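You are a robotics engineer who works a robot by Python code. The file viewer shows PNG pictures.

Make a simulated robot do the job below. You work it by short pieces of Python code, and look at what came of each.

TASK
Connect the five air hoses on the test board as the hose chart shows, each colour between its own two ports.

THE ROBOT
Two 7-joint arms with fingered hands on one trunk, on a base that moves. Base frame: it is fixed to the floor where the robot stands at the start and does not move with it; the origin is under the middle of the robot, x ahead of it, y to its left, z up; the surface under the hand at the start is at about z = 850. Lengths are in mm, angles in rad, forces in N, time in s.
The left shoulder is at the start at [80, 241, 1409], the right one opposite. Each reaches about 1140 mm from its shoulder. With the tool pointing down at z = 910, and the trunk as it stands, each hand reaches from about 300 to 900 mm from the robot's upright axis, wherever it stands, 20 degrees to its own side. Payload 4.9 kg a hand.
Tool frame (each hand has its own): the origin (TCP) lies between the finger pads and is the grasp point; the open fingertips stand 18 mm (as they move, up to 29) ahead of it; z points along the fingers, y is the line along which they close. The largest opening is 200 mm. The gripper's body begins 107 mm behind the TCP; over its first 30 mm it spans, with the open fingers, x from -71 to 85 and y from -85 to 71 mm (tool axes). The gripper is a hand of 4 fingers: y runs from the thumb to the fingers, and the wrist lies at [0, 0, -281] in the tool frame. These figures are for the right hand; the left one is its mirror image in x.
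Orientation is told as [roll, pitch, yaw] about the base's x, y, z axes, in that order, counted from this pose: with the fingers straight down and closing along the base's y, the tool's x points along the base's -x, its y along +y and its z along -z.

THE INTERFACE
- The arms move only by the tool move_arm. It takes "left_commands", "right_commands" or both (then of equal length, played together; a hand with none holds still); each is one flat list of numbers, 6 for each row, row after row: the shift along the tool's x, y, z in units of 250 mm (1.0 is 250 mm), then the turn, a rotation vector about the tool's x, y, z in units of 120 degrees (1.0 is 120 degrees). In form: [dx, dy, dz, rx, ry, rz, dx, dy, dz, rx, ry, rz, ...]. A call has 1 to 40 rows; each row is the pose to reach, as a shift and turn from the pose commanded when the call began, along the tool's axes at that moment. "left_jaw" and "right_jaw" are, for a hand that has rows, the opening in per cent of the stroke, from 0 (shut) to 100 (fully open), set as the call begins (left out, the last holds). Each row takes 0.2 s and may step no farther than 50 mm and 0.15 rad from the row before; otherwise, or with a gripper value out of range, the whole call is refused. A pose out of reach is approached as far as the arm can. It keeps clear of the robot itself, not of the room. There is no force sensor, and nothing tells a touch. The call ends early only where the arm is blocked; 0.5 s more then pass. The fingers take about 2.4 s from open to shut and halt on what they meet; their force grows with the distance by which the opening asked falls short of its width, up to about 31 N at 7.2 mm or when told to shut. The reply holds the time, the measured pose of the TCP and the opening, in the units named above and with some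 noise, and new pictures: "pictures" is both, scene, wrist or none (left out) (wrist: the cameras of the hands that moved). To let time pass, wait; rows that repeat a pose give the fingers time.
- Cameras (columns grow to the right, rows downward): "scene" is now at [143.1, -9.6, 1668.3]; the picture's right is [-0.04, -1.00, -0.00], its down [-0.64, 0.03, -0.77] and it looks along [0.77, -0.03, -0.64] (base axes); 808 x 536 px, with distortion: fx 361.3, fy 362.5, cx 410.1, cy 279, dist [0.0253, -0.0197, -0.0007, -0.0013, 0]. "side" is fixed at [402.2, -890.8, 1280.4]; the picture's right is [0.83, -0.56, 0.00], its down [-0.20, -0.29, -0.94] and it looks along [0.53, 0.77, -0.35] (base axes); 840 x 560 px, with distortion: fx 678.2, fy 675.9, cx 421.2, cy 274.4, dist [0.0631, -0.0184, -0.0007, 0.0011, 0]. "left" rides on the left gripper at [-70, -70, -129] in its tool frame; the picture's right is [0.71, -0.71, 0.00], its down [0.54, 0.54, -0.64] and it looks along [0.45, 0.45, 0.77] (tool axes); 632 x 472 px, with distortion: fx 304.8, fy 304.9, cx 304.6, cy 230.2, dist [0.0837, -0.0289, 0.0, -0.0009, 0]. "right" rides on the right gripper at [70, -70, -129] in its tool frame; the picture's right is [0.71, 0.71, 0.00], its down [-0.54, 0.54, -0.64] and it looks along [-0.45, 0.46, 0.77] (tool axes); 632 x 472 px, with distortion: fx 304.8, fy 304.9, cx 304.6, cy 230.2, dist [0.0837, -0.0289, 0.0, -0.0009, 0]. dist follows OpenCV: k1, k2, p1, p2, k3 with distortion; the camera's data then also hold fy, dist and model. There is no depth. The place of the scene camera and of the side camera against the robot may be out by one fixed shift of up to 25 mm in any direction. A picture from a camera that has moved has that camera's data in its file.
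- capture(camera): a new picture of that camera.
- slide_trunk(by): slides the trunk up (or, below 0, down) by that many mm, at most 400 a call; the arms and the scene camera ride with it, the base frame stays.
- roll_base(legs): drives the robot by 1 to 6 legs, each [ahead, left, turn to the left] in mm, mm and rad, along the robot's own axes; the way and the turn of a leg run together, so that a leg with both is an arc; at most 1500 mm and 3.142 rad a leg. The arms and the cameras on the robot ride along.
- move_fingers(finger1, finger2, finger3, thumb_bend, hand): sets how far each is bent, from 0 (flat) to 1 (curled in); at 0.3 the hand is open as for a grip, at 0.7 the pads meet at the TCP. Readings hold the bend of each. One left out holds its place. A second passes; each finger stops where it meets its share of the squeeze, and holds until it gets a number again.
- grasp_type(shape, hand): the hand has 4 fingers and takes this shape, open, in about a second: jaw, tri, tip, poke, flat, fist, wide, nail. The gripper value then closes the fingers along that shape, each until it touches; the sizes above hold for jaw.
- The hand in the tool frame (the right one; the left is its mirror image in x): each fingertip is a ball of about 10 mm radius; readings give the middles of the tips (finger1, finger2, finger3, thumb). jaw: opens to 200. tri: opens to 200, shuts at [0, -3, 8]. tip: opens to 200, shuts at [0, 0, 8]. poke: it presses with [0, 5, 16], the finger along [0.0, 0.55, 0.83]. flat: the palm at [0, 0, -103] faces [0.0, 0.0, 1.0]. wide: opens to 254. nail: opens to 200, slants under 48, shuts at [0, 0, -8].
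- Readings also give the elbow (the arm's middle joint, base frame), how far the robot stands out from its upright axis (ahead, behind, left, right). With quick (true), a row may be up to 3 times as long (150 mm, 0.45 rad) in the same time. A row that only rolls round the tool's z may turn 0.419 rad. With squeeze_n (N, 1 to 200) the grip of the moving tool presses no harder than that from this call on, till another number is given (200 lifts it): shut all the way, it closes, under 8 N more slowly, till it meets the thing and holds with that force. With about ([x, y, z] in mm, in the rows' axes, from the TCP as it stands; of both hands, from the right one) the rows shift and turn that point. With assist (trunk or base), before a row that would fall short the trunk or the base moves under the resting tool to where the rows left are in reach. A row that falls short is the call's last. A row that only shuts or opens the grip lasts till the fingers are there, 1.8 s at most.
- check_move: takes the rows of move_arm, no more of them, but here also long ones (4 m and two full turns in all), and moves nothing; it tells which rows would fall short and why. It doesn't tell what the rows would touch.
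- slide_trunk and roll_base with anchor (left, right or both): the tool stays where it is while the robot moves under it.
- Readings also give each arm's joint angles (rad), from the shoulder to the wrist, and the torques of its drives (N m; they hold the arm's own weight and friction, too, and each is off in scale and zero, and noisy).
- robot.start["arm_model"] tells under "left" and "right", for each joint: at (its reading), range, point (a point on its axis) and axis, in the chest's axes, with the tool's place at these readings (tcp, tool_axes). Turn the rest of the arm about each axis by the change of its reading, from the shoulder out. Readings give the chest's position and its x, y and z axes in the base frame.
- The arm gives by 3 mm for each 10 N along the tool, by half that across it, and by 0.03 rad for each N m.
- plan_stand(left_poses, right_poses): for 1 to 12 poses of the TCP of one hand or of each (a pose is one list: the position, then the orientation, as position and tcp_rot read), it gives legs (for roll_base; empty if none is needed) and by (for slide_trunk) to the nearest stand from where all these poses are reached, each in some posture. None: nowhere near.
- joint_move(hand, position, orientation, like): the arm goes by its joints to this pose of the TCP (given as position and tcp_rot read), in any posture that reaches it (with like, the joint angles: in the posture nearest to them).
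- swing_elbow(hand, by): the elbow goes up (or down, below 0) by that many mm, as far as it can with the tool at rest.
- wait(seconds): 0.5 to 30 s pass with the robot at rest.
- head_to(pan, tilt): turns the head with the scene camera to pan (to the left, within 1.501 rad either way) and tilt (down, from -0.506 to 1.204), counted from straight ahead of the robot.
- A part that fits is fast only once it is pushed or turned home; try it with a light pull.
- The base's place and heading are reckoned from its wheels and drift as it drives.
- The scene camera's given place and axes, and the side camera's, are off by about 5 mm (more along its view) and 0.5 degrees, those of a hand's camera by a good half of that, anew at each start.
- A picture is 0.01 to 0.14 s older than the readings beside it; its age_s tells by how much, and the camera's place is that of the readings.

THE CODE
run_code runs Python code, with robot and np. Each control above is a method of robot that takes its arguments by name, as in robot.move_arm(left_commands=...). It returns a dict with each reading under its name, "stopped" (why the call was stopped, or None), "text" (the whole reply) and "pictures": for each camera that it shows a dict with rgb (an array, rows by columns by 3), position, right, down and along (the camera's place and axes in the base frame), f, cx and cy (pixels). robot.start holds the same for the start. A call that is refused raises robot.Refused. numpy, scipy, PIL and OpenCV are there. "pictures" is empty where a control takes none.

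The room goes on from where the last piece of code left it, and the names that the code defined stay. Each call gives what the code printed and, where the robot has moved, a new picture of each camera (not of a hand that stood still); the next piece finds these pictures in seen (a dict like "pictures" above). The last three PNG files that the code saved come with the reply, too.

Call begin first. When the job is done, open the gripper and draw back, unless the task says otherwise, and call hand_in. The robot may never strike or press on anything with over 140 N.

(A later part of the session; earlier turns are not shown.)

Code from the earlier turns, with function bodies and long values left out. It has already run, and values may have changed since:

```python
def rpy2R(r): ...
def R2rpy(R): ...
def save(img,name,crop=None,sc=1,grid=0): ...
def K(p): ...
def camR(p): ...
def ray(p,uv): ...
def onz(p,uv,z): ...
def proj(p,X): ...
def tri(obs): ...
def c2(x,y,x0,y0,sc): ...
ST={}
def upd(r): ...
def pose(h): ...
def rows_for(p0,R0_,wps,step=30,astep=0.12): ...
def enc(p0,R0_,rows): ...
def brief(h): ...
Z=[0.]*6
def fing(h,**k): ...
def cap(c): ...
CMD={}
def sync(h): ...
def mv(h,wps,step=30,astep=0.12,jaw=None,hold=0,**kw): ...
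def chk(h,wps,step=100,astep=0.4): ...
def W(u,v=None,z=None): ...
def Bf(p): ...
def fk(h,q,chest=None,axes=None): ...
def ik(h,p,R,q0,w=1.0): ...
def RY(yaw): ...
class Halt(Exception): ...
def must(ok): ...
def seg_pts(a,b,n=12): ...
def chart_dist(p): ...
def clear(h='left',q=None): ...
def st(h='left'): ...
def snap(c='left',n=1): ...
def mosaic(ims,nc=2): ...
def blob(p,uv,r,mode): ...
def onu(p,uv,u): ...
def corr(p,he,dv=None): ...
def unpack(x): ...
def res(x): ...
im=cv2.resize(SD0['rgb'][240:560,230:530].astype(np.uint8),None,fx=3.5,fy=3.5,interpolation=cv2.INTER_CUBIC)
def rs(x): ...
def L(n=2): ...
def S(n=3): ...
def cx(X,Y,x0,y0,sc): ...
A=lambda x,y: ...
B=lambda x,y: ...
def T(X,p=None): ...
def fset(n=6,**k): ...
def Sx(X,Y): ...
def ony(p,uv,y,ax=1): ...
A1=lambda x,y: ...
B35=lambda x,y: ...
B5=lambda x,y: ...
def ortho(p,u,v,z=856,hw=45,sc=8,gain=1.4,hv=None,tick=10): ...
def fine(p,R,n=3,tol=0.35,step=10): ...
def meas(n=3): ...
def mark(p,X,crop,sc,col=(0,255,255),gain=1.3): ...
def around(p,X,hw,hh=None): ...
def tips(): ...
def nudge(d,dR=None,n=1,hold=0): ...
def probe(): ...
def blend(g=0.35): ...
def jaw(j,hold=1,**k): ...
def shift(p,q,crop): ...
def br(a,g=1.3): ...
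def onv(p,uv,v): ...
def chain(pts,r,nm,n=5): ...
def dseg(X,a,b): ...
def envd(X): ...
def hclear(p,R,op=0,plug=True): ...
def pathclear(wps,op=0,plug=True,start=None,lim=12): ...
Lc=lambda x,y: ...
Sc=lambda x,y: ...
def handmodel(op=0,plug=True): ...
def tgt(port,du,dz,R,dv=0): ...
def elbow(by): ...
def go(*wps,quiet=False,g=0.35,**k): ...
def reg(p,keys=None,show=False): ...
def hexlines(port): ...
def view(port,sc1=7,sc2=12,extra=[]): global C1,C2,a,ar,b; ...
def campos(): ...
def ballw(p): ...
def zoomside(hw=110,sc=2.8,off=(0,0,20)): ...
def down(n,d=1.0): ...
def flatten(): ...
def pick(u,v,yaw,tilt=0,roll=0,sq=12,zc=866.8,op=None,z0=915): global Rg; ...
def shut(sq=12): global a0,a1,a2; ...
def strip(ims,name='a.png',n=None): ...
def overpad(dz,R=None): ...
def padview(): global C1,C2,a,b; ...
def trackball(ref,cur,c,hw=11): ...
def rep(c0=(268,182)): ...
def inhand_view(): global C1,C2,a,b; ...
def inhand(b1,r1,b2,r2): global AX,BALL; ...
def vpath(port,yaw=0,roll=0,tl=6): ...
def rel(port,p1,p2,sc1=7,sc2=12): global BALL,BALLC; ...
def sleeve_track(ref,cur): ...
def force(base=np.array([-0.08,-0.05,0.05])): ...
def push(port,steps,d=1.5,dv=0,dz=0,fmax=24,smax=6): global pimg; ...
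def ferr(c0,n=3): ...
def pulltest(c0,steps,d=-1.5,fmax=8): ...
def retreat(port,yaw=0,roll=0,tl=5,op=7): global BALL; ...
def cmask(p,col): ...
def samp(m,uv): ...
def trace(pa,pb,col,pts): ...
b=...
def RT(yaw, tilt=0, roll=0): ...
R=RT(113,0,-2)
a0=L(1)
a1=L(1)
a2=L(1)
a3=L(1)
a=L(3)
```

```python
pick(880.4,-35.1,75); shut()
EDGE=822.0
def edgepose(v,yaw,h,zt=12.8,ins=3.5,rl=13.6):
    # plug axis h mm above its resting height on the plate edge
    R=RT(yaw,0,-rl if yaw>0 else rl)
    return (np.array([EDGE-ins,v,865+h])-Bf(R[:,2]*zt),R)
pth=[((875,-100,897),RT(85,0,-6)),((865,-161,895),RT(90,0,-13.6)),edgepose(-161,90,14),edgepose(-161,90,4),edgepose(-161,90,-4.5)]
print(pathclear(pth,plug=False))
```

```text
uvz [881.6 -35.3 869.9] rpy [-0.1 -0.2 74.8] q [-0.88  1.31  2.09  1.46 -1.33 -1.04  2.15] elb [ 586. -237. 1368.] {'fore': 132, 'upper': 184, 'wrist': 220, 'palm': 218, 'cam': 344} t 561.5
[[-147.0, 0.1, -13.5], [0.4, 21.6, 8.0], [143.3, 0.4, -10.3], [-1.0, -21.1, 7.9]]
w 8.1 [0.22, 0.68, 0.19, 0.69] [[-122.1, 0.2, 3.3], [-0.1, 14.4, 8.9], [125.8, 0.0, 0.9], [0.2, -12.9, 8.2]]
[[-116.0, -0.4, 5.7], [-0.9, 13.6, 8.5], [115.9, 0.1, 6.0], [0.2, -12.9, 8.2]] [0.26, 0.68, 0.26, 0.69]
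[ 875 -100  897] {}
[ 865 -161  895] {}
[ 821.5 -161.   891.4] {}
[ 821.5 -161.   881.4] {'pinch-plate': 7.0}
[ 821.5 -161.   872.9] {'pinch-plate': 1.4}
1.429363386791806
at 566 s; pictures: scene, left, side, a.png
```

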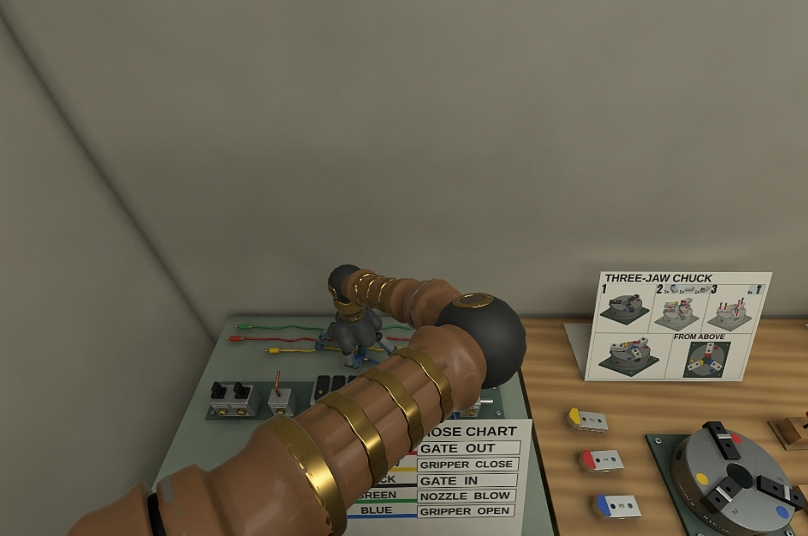

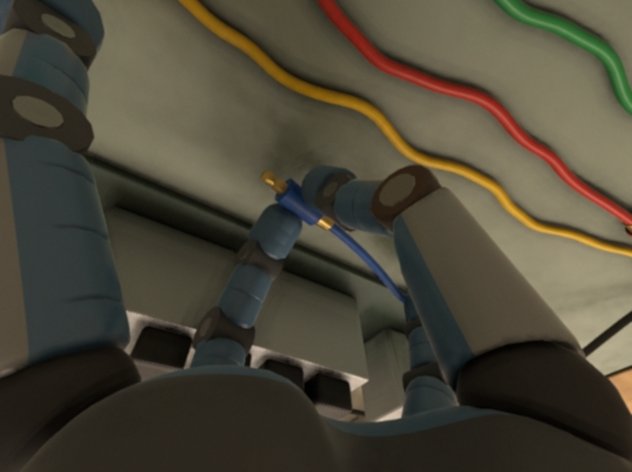

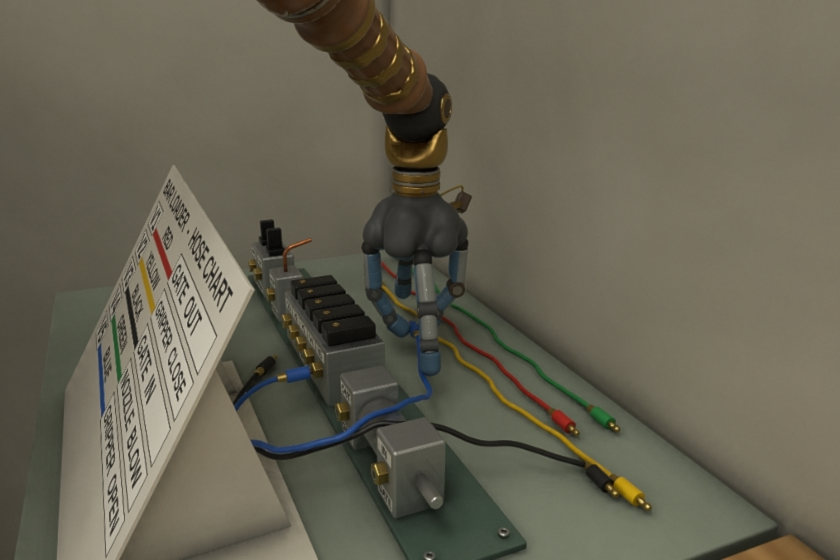

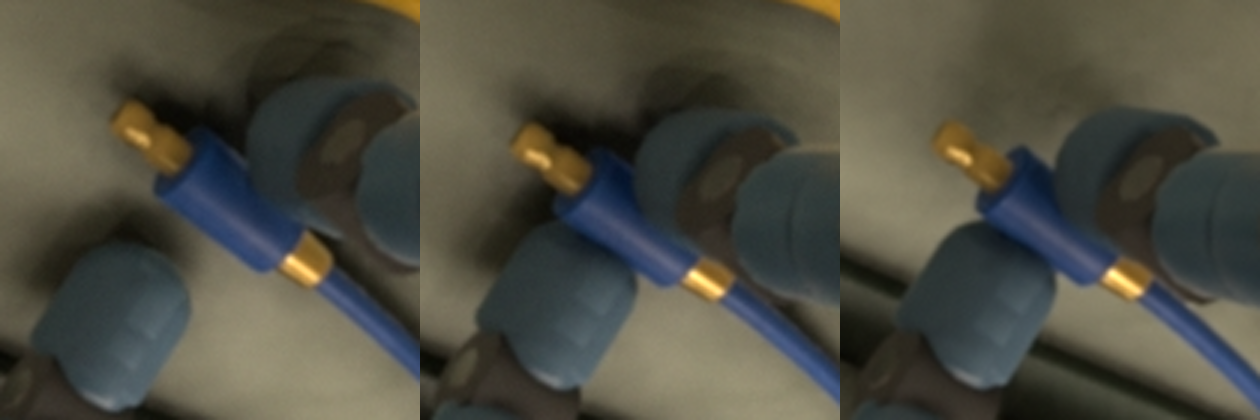

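```python
ims=[]
for w in pth[:4]:
    go(w,step=8,astep=0.05,quiet=True); ims.append(L(1))
st(); print(ST['left_gripper_width'])
def edgeview(v,name='a.png'):
    global a,b
    a=L(2);b=S(3); X=[W(EDGE,v+d,858) for d in range(-40,41,10)]
    save(np.hstack([mark(a,X,(230,130,370,270),5,gain=1.5),mark(b,X,around(b,W(EDGE,v,870),35),10,gain=1.8)]),name)
edgeview(-161); strip(ims,'b.png',4)
```

```text
uvz [ 822.2 -161.5  881.8] rpy [13.6  0.2 89.9] q [-0.99  1.35  2.11  1.34 -1.56 -1.22  2.73] elb [ 556. -272. 1382.] {'fore': 134, 'upper': 204, 'wrist': 211, 'palm': 187, 'cam': 303} t 572.0
7.8
at 572 s; pictures: scene, left, side, a.png, b.png
```

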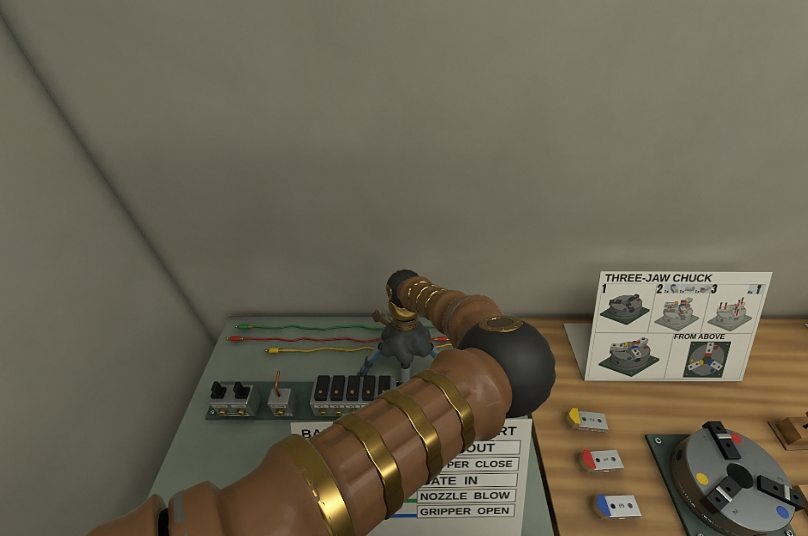

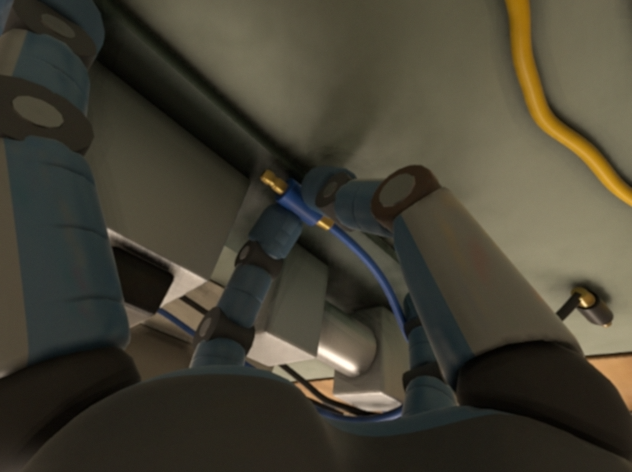

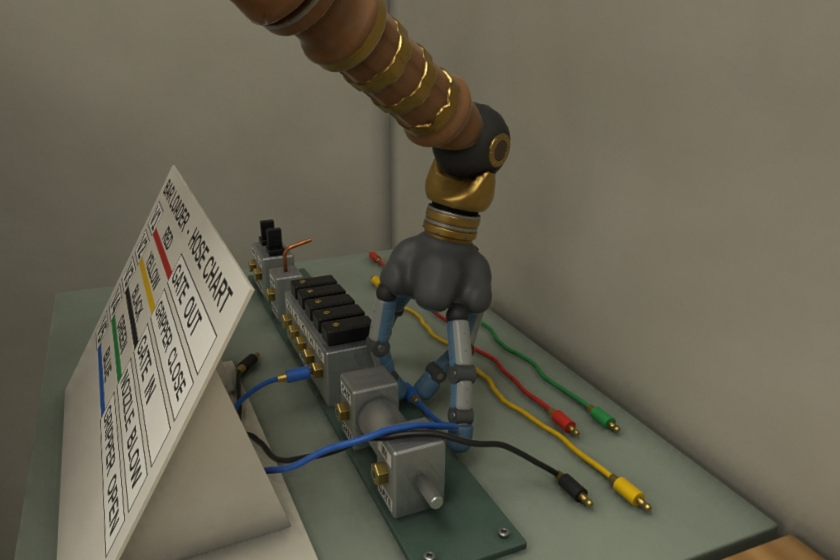

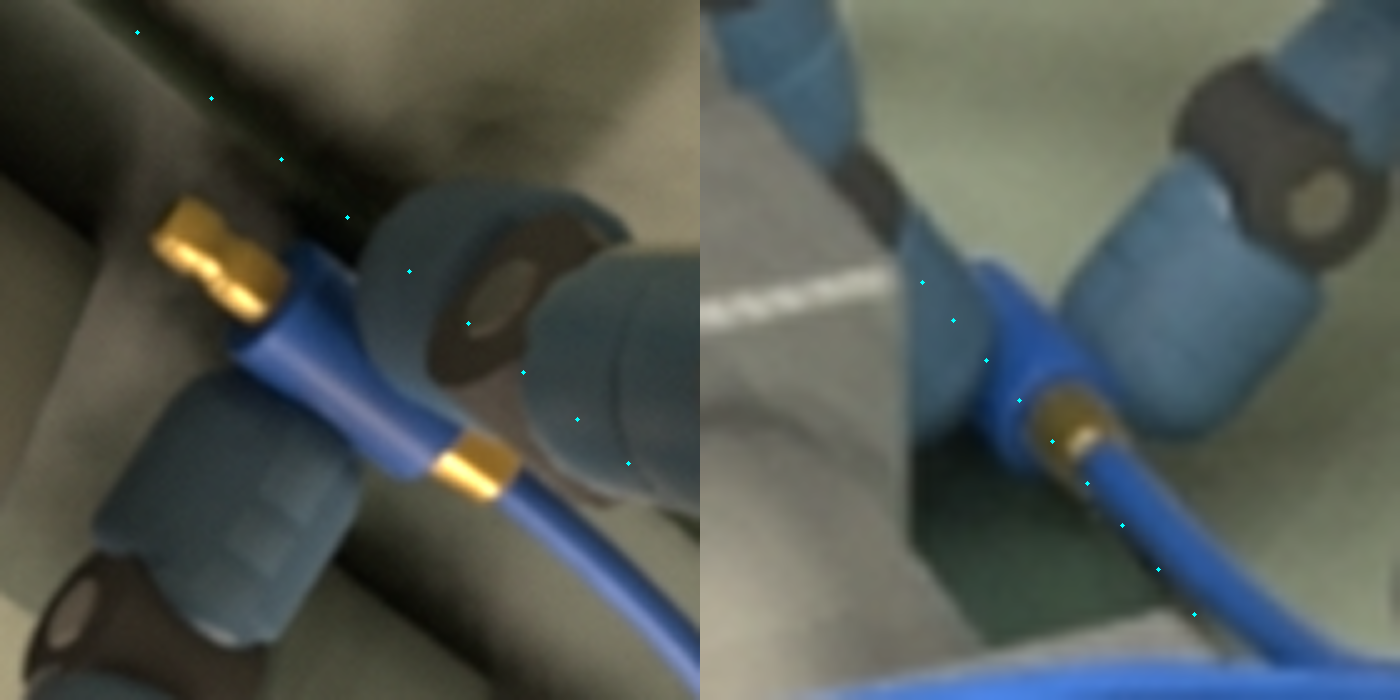

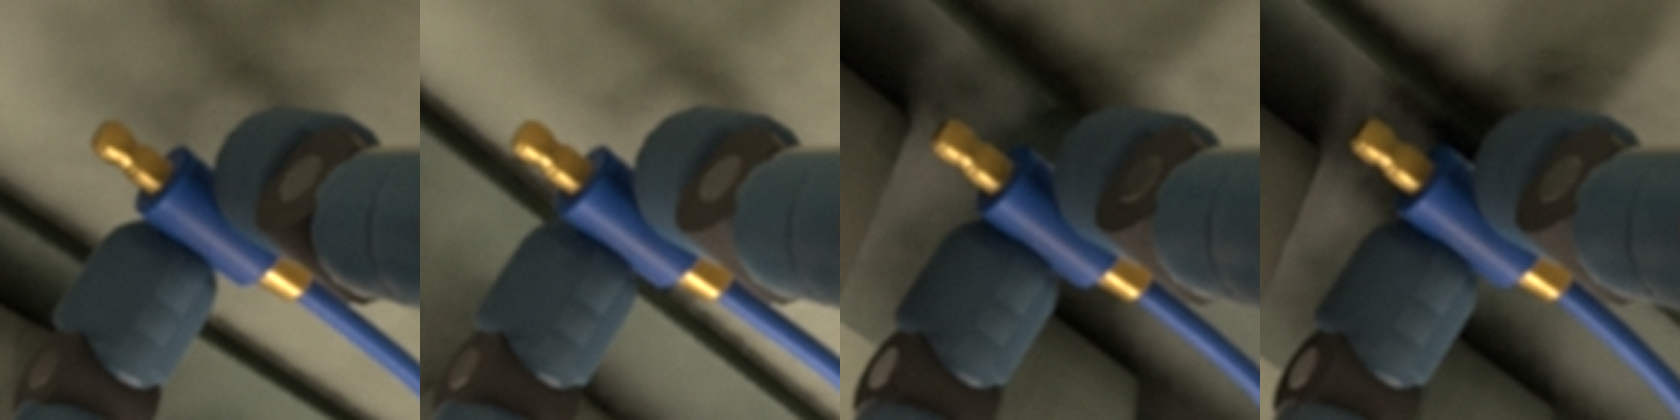

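```python
nudge((-1.5,0,-3),n=2,hold=1); ref=L(2); cb=cx(190,240,230,130,5); print(force(),Bf(pose('left')[0]))
nudge((0,0,-2),n=1,hold=1); print(trackball(ref,L(1),cb),force(),Bf(pose('left')[0]))
flatten(); ims=[ref,L(1)]; print(trackball(ref,ims[-1],cb),force(),ST['left_gripper_width'])
upd(robot.move_arm(left_commands=Z*5,squeeze_n=4)); ims.append(L(1)); print(trackball(ref,ims[-1],cb),force(),ST['left_gripper_width'],ST['left_bend'])
for i in range(3):
    nudge((-0.3,0,-1.5),hold=2); ims.append(L(1)); print(trackball(ref,ims[-1],cb),force(),Bf(pose('left')[0]).round(1),ST['left_gripper_width'],ST['left_fingertips'][1::2])
strip(ims,'b.png',3); edgeview(-161)
```

```text
[-1.4 -0.4  0.3] [ 820.221 -160.571  877.3  ]
(array([-0.21,  0.33]), 0.99) [-1.2  0.1  0.3] [ 819.249 -162.568  877.6  ]
[0.01, 0.68, 0.12, 0.69] [[-140.3, 0.3, -9.7], [-0.9, 13.6, 8.5], [137.2, 0.4, -6.8], [0.2, -12.9, 8.2]]
(array([-0.13,  0.44]), 0.99) [-0.8 -0.5  0.2] 126.7
(array([-0.42,  0.03]), 0.99) [-1.  -0.2  0.2] 127.9 [0.0, 0.68, 0.07, 0.68]
(array([-0.95,  0.7 ]), 1.0) [ 0.4 -0.3 -0.1] [ 819.6 -162.7  877.4] 127.9 [[-1.2, 15.3, 8.5], [0.2, -12.9, 8.2]]
(array([-1.29,  1.69]), 0.99) [ 1.3  0.9 -0.3] [ 820.5 -161.6  876.2] 127.8 [[-1.4, 15.7, 9.2], [0.2, -12.9, 8.2]]
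(array([-2.32,  2.73]), 1.0) [ 1.9 -0.  -0.4] [ 818.8 -162.7  875.8] 127.6 [[-0.8, 16.8, 9.0], [-0.4, -12.2, 7.3]]
at 583 s; pictures: scene, left, side, b.png, a.png
```

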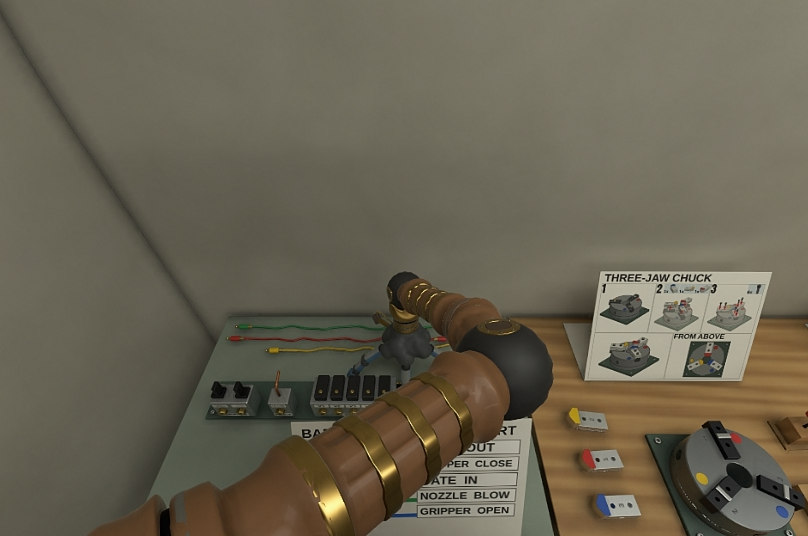

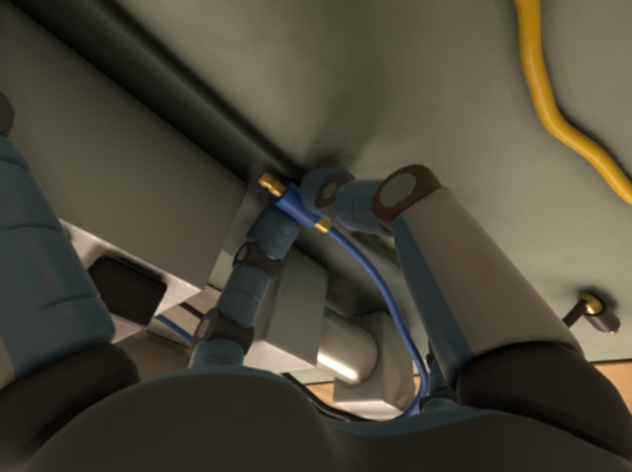

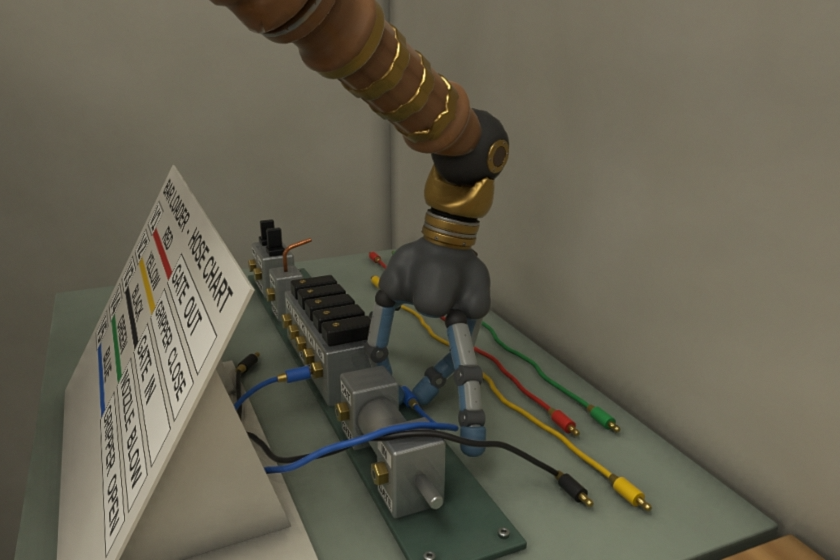

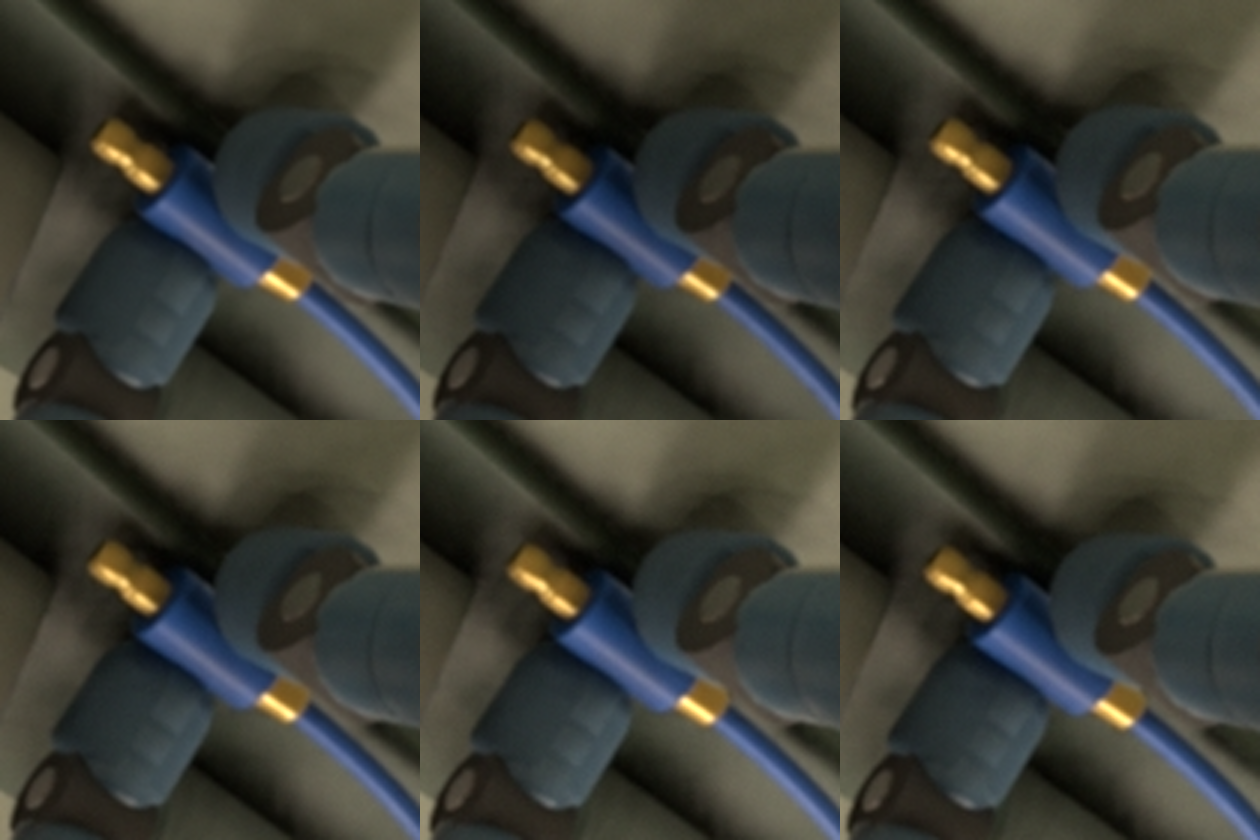

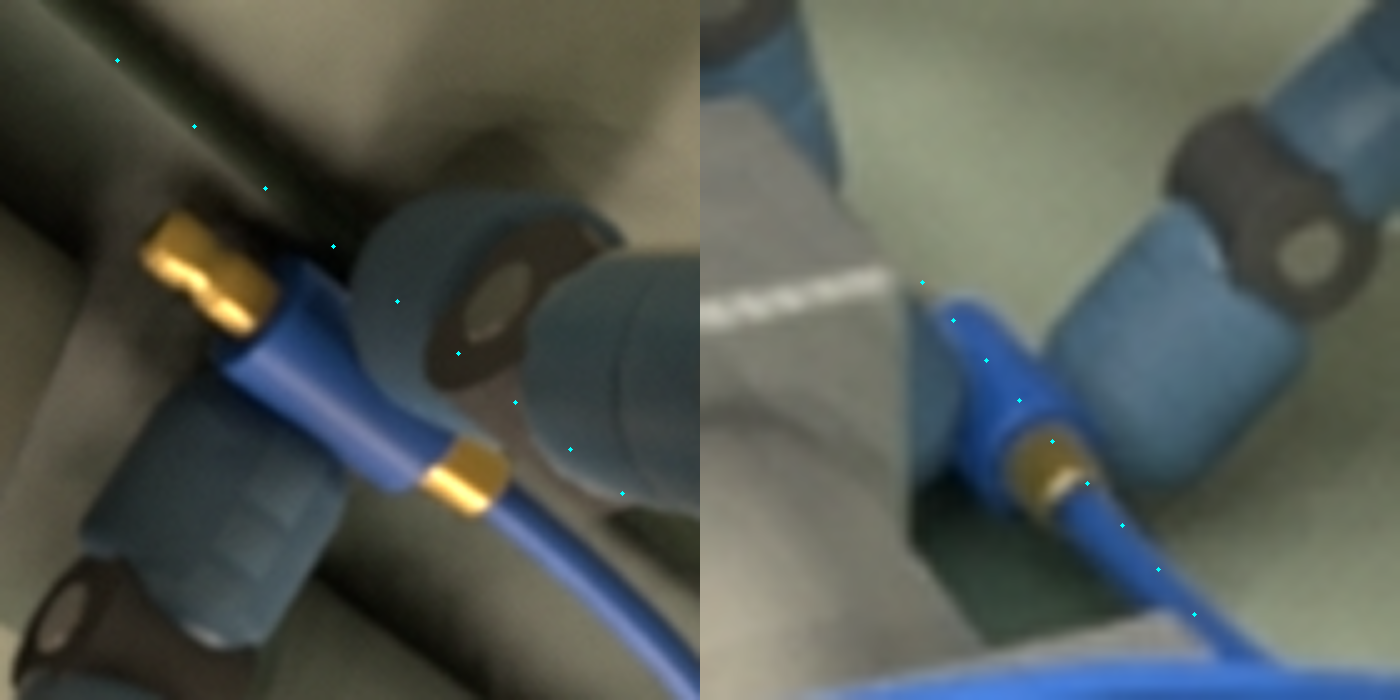

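```python
def dyz(d): return np.linalg.solve([[-1.24,0.16],[1.18,-0.95]],d).round(2)
def rep():
    global im
    im=L(2); t=trackball(ref,im,cb); ps=[pose('left')[0]]
    print(t,'dy,dz',dyz(t[0]),force(),Bf(ps[0]).round(1),'cmd',Bf(CMD['left'][0]).round(1),ST['left_fingertips'][1::2],ST['left_joint torques'][:4]); return im
ims=[rep()]
upd(robot.move_arm(left_commands=Z*5,squeeze_n=2.5)); ims.append(rep())
upd(robot.move_arm(left_commands=Z*5,squeeze_n=1.5)); ims.append(rep())
strip(ims,'b.png',3); edgeview(-161)
```

```text
(array([-2.27,  2.81]), 1.0) dy,dz [ 1.73 -0.81] [ 1.9 -0.  -0.4] [ 818.8 -162.7  875.8] cmd [ 819.4 -161.2  872.1] [[-0.8, 16.8, 9.0], [-0.4, -12.2, 7.3]] [-1.19, 27.72, -7.72, -2.09]
(array([-3.24,  4.02]), 1.0) dy,dz [ 2.46 -1.17] [ 1.4  0.2 -0.3] [ 821.  -161.9  873.8] cmd [ 819.4 -161.2  872.1] [[-0.8, 16.8, 9.0], [-0.4, -12.2, 7.3]] [-1.48, 28.82, -8.26, -1.78]
(array([-3.44,  5.33]), 0.99) dy,dz [ 2.44 -2.58] [ 0.7  0.3 -0.2] [ 819.9 -161.6  875.4] cmd [ 819.4 -161.2  872.1] [[-1.3, 18.3, 9.8], [-0.4, -12.2, 7.3]] [-0.86, 29.89, -9.06, -1.54]
at 585 s; pictures: scene, side, b.png, a.png
```

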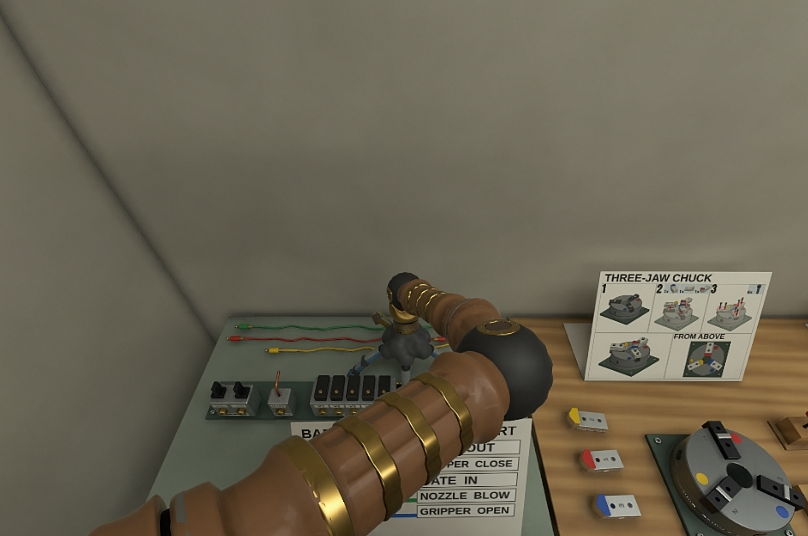

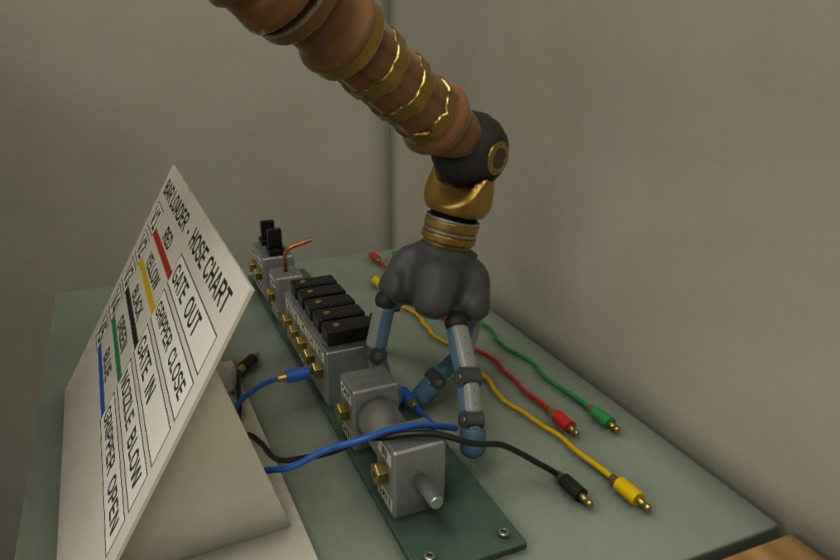

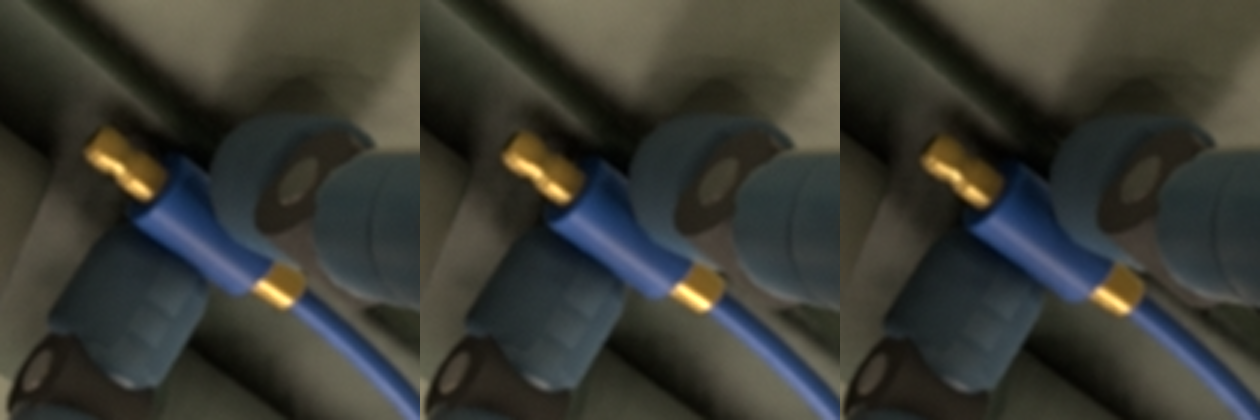

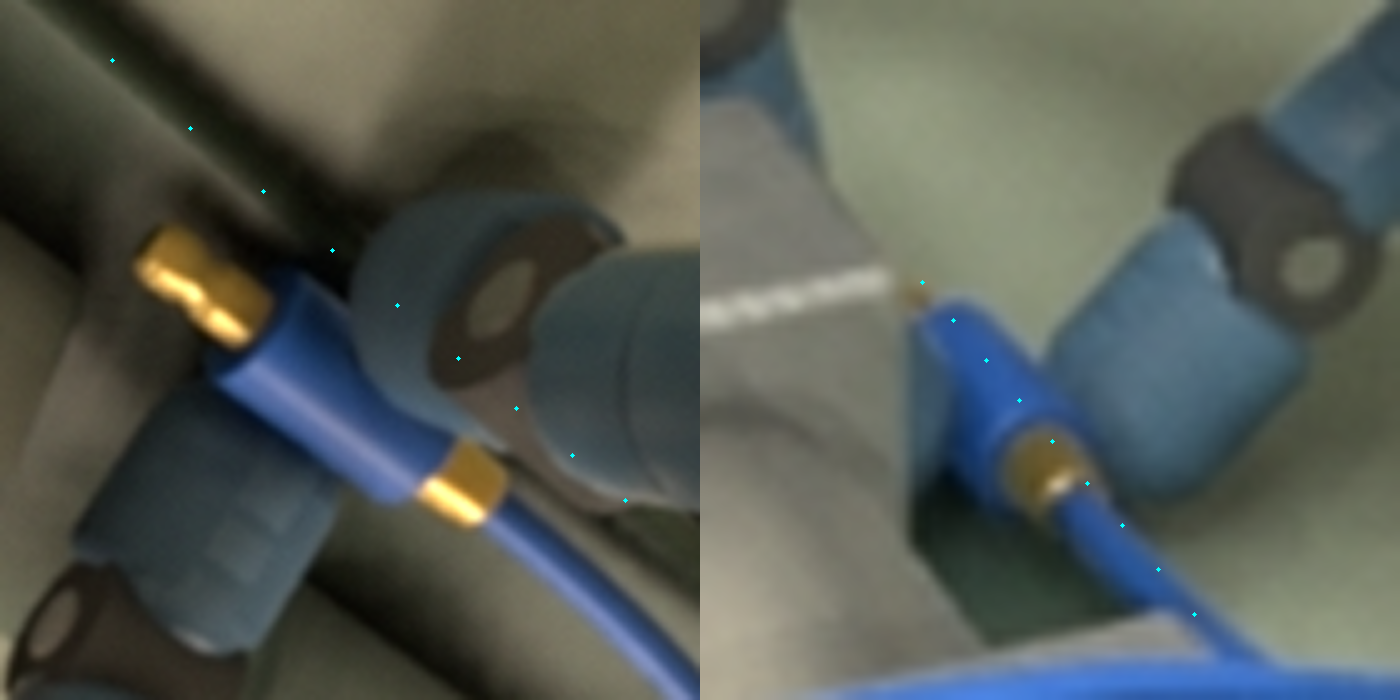

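```python
ims=[]
for i in range(3):
    nudge((-0.7,0,-0.9),hold=2); ims.append(rep())
strip(ims,'b.png',3); edgeview(-161)
```

```text
(array([-3.01,  5.46]), 0.99) dy,dz [ 2.01 -3.25] [-0.5  0.9  0.1] [ 819.5 -161.3  875.3] cmd [ 818.7 -161.2  871.2] [[-1.3, 18.3, 9.8], [-0.4, -12.2, 7.3]] [-1.12, 29.33, -8.87, -0.46]
(array([-3.13,  5.29]), 0.99) dy,dz [ 2.15 -2.9 ] [ 0.2  0.2 -0. ] [ 819.4 -161.5  875.1] cmd [ 818.  -161.2  870.3] [[-1.3, 18.3, 9.8], [-0.4, -12.2, 7.3]] [-1.62, 28.6, -7.88, -2.19]
(array([-2.47,  5.3 ]), 0.99) dy,dz [ 1.51 -3.7 ] [-0.6  1.3  0.1] [ 818.9 -162.   874.2] cmd [ 817.3 -161.2  869.4] [[-0.5, 16.3, 7.7], [-0.4, -12.9, 7.6]] [-0.48, 28.88, -7.45, -0.58]
at 587 s; pictures: scene, side, b.png, a.png
```

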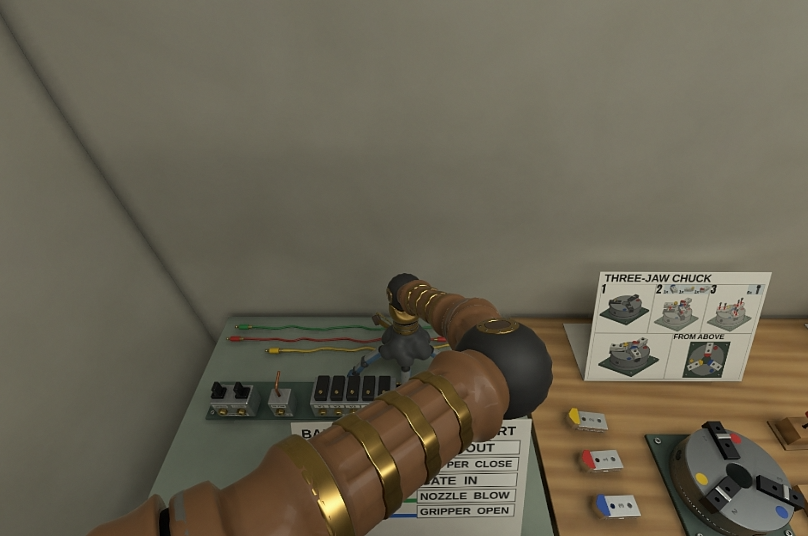

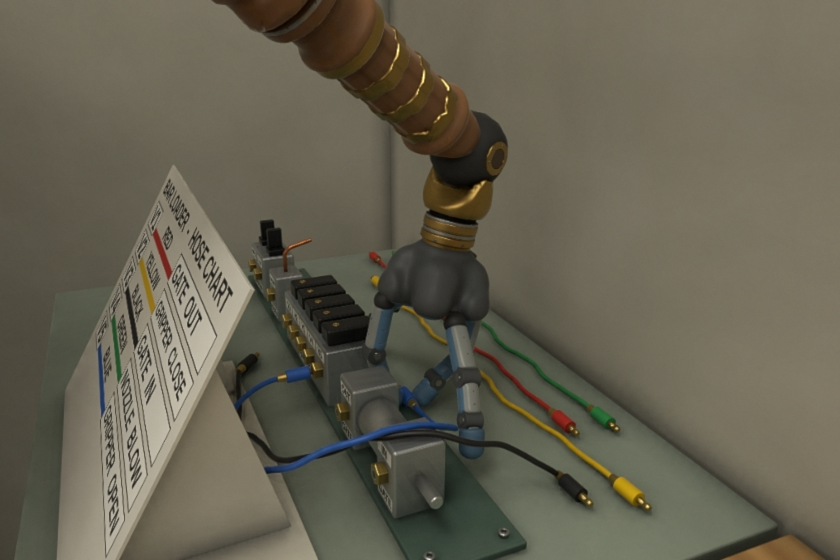

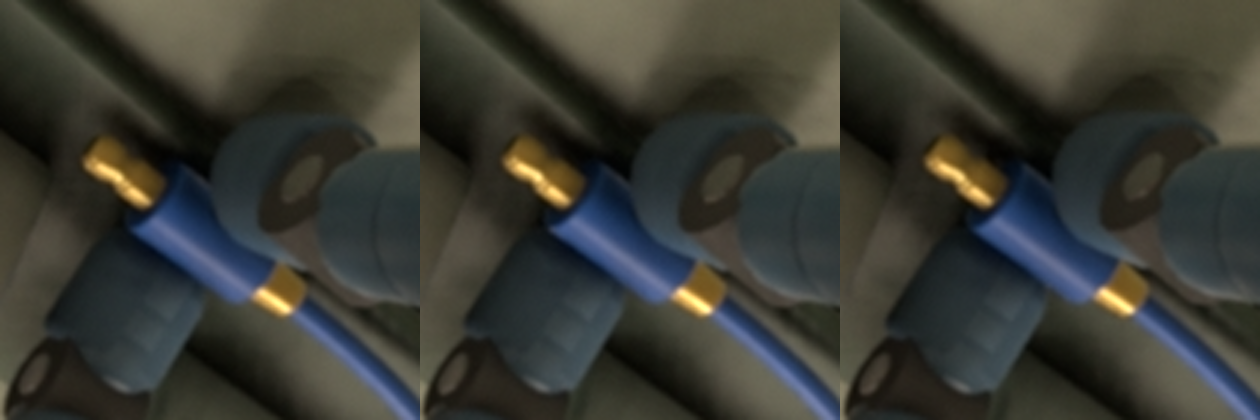

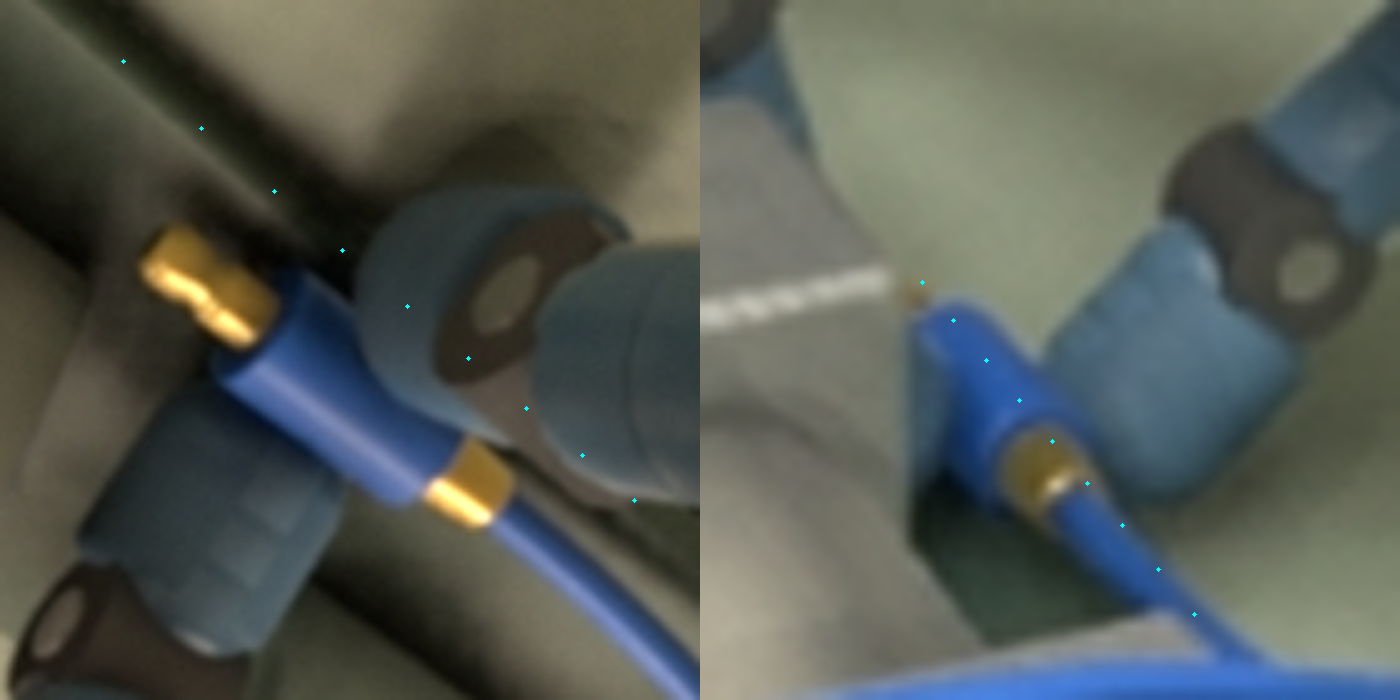

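```python
ims=[]
nudge((0.3,0,0.5),dR=[-np.radians(3.5),0,0],n=2,hold=2); ims.append(rep())
upd(robot.move_arm(left_commands=Z*5,squeeze_n=8)); ims.append(rep())
nudge((0,0,3),hold=1)
upd(robot.move_arm(left_commands=Z*5,squeeze_n=20)); ims.append(rep())
nudge((5,0,25),n=4,hold=1); ims.append(rep()); print(ST['left_bend'])
strip(ims,'b.png',4); edgeview(-161); st()
```

```text
(array([-2.43,  6.23]), 0.99) dy,dz [ 1.33 -4.91] [-1.5  0.5  0.4] [ 818.6 -161.6  872. ] cmd [ 817.6 -161.2  869.9] [[-0.5, 17.2, 8.7], [-0.4, -12.9, 7.6]] [-0.34, 29.86, -8.79, -0.82]
(array([-2.27,  6.5 ]), 0.99) dy,dz [ 1.13 -5.44] [-1.1  0.6  0.3] [ 818.6 -161.5  872. ] cmd [ 817.6 -161.2  869.9] [[-0.5, 17.2, 8.7], [-0.4, -12.9, 7.6]] [-0.62, 29.57, -8.03, -1.29]
(array([-1.77,  4.88]), 1.0) dy,dz [ 0.91 -4.01] [-2.8  0.8  0.8] [ 818.8 -161.2  873.4] cmd [ 817.6 -161.2  872.9] [[-0.5, 17.2, 8.7], [-0.4, -12.9, 7.6]] [-1.28, 30.78, -9.73, -1.07]
(array([-1.87,  3.72]), 0.99) dy,dz [ 1.19 -2.43] [-2.4 -0.2  0.7] [ 823.1 -162.5  897.9] cmd [ 822.6 -161.2  897.9] [[-0.5, 17.2, 8.7], [-0.4, -12.9, 7.6]] [-1.26, 33.23, -10.55, -0.47]
[0.11, 0.67, 0.07, 0.68]
uvz [ 823.1 -162.5  897.9] rpy [17.   0.1 89.9] q [-0.96  1.36  2.1   1.3  -1.61 -1.28  2.76] elb [ 570. -265. 1391.] {'fore': 149, 'upper': 210, 'wrist': 218, 'palm': 189, 'cam': 306} t 592.1
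at 592 s; pictures: scene, left, side, b.png, a.png
```

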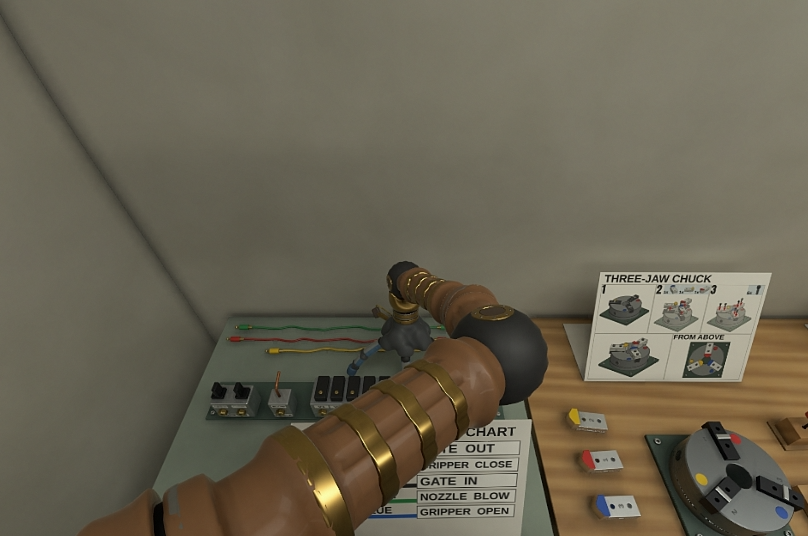

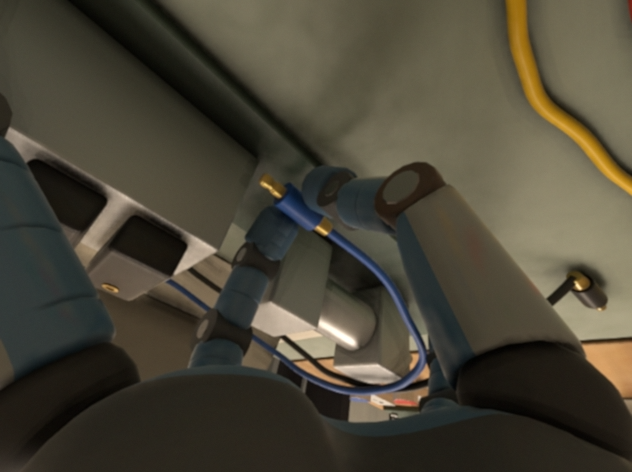

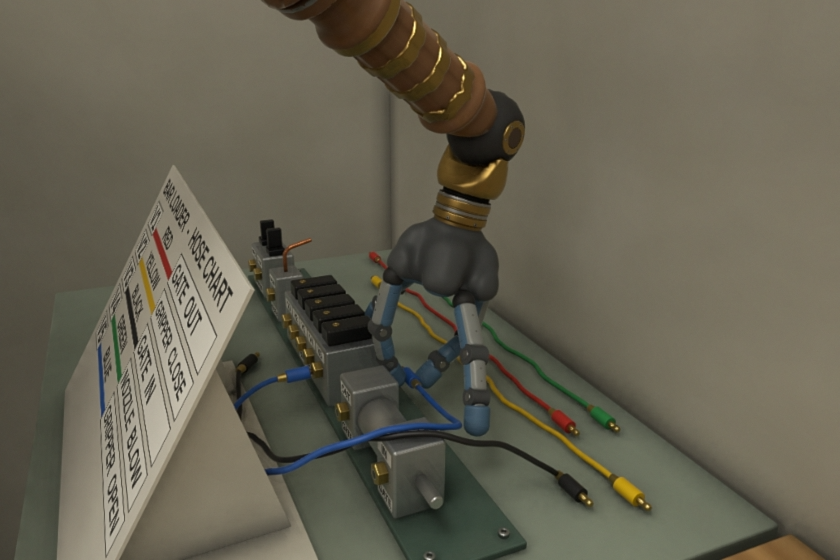

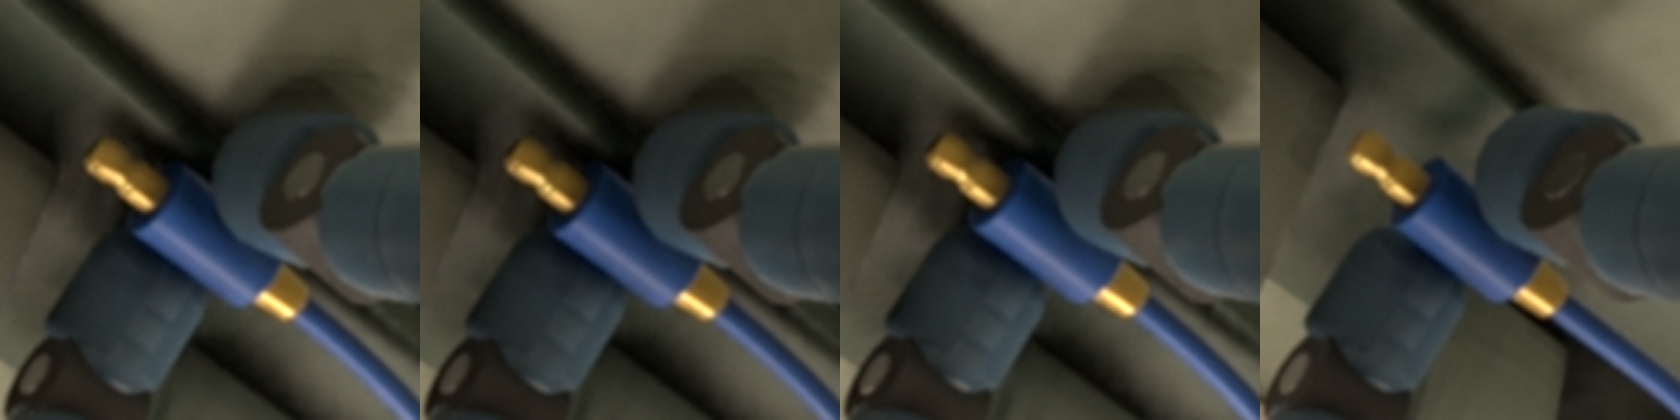

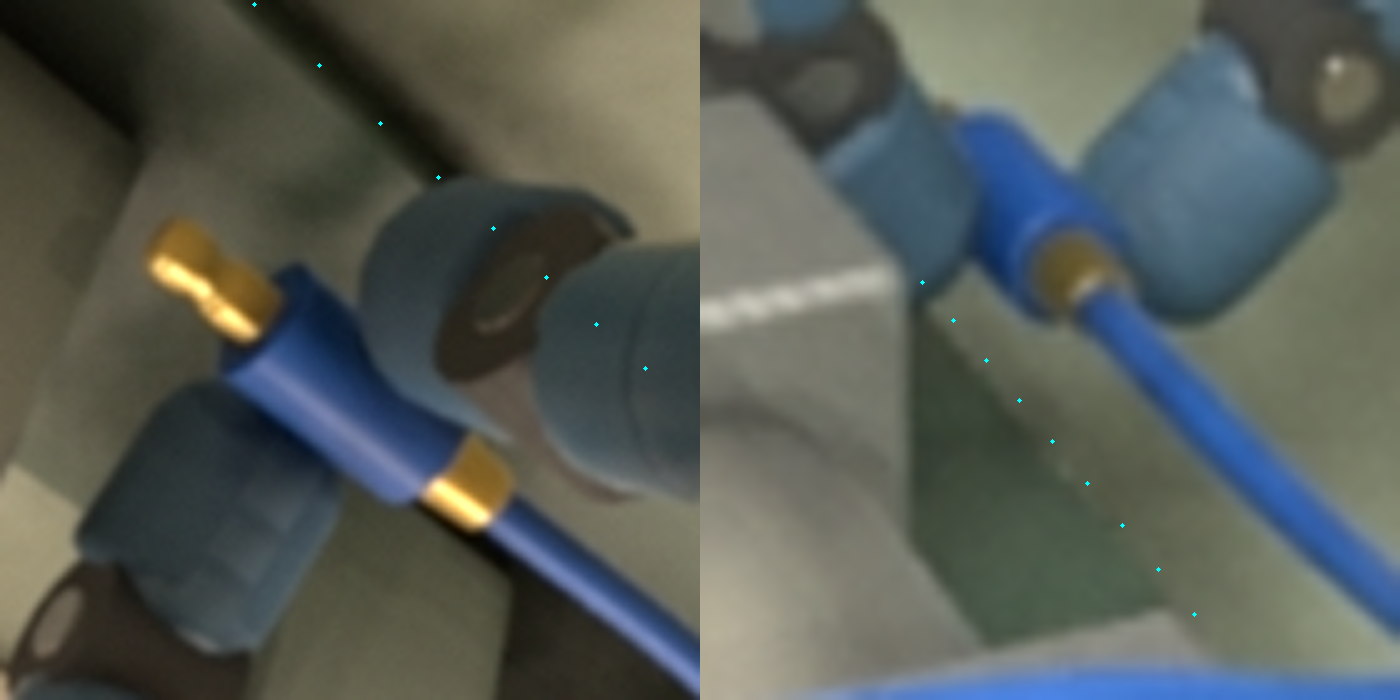

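```python
flatten()
sims=[];lims=[]
def step(w,**k):
    go(w,quiet=True,**{**dict(step=18,astep=0.08),**k}); s=S(1); l=L(1); sims.append(br(s['rgb'][60:540,140:620],1.4)); lims.append(l); print(trackball(ref,l,cb),force(),clear())
for w in [((830,-160,980),RT(90,0,-5)),((810,-140,1090),RT(85,0,0)),((780,-20,1130),RT(70,0,0))]: step(w)
save(mosaic(sims,3),'a.png'); st()
```

```text
[0.11, 0.67, 0.07, 0.68] [[-138.4, 0.3, -9.0], [-0.5, 17.2, 8.7], [139.0, -0.1, -10.5], [-0.4, -12.9, 7.6]]
(array([-1.6 ,  3.03]), 0.98) [-0.6  0.3  0. ] {'fore': 192, 'upper': 284, 'wrist': 186, 'palm': 151, 'cam': 268}
(array([-1.19,  4.12]), 0.97) [-0.4  0.3 -0. ] {'fore': 260, 'upper': 365, 'wrist': 194, 'palm': 144, 'cam': 261}
(array([-1.93,  4.35]), 0.95) [-0.2  0.5 -0. ] {'fore': 283, 'upper': 377, 'wrist': 196, 'palm': 140, 'cam': 262}
uvz [ 779.5  -20.9 1130. ] rpy [ 0.1  0.  70.3] q [-1.11  1.72  1.88  2.09 -1.55 -1.23  1.83] elb [ 521. -311. 1551.] {'fore': 283, 'upper': 377, 'wrist': 196, 'palm': 140, 'cam': 262} t 604.4
at 604 s; pictures: scene, left, side, a.png
```

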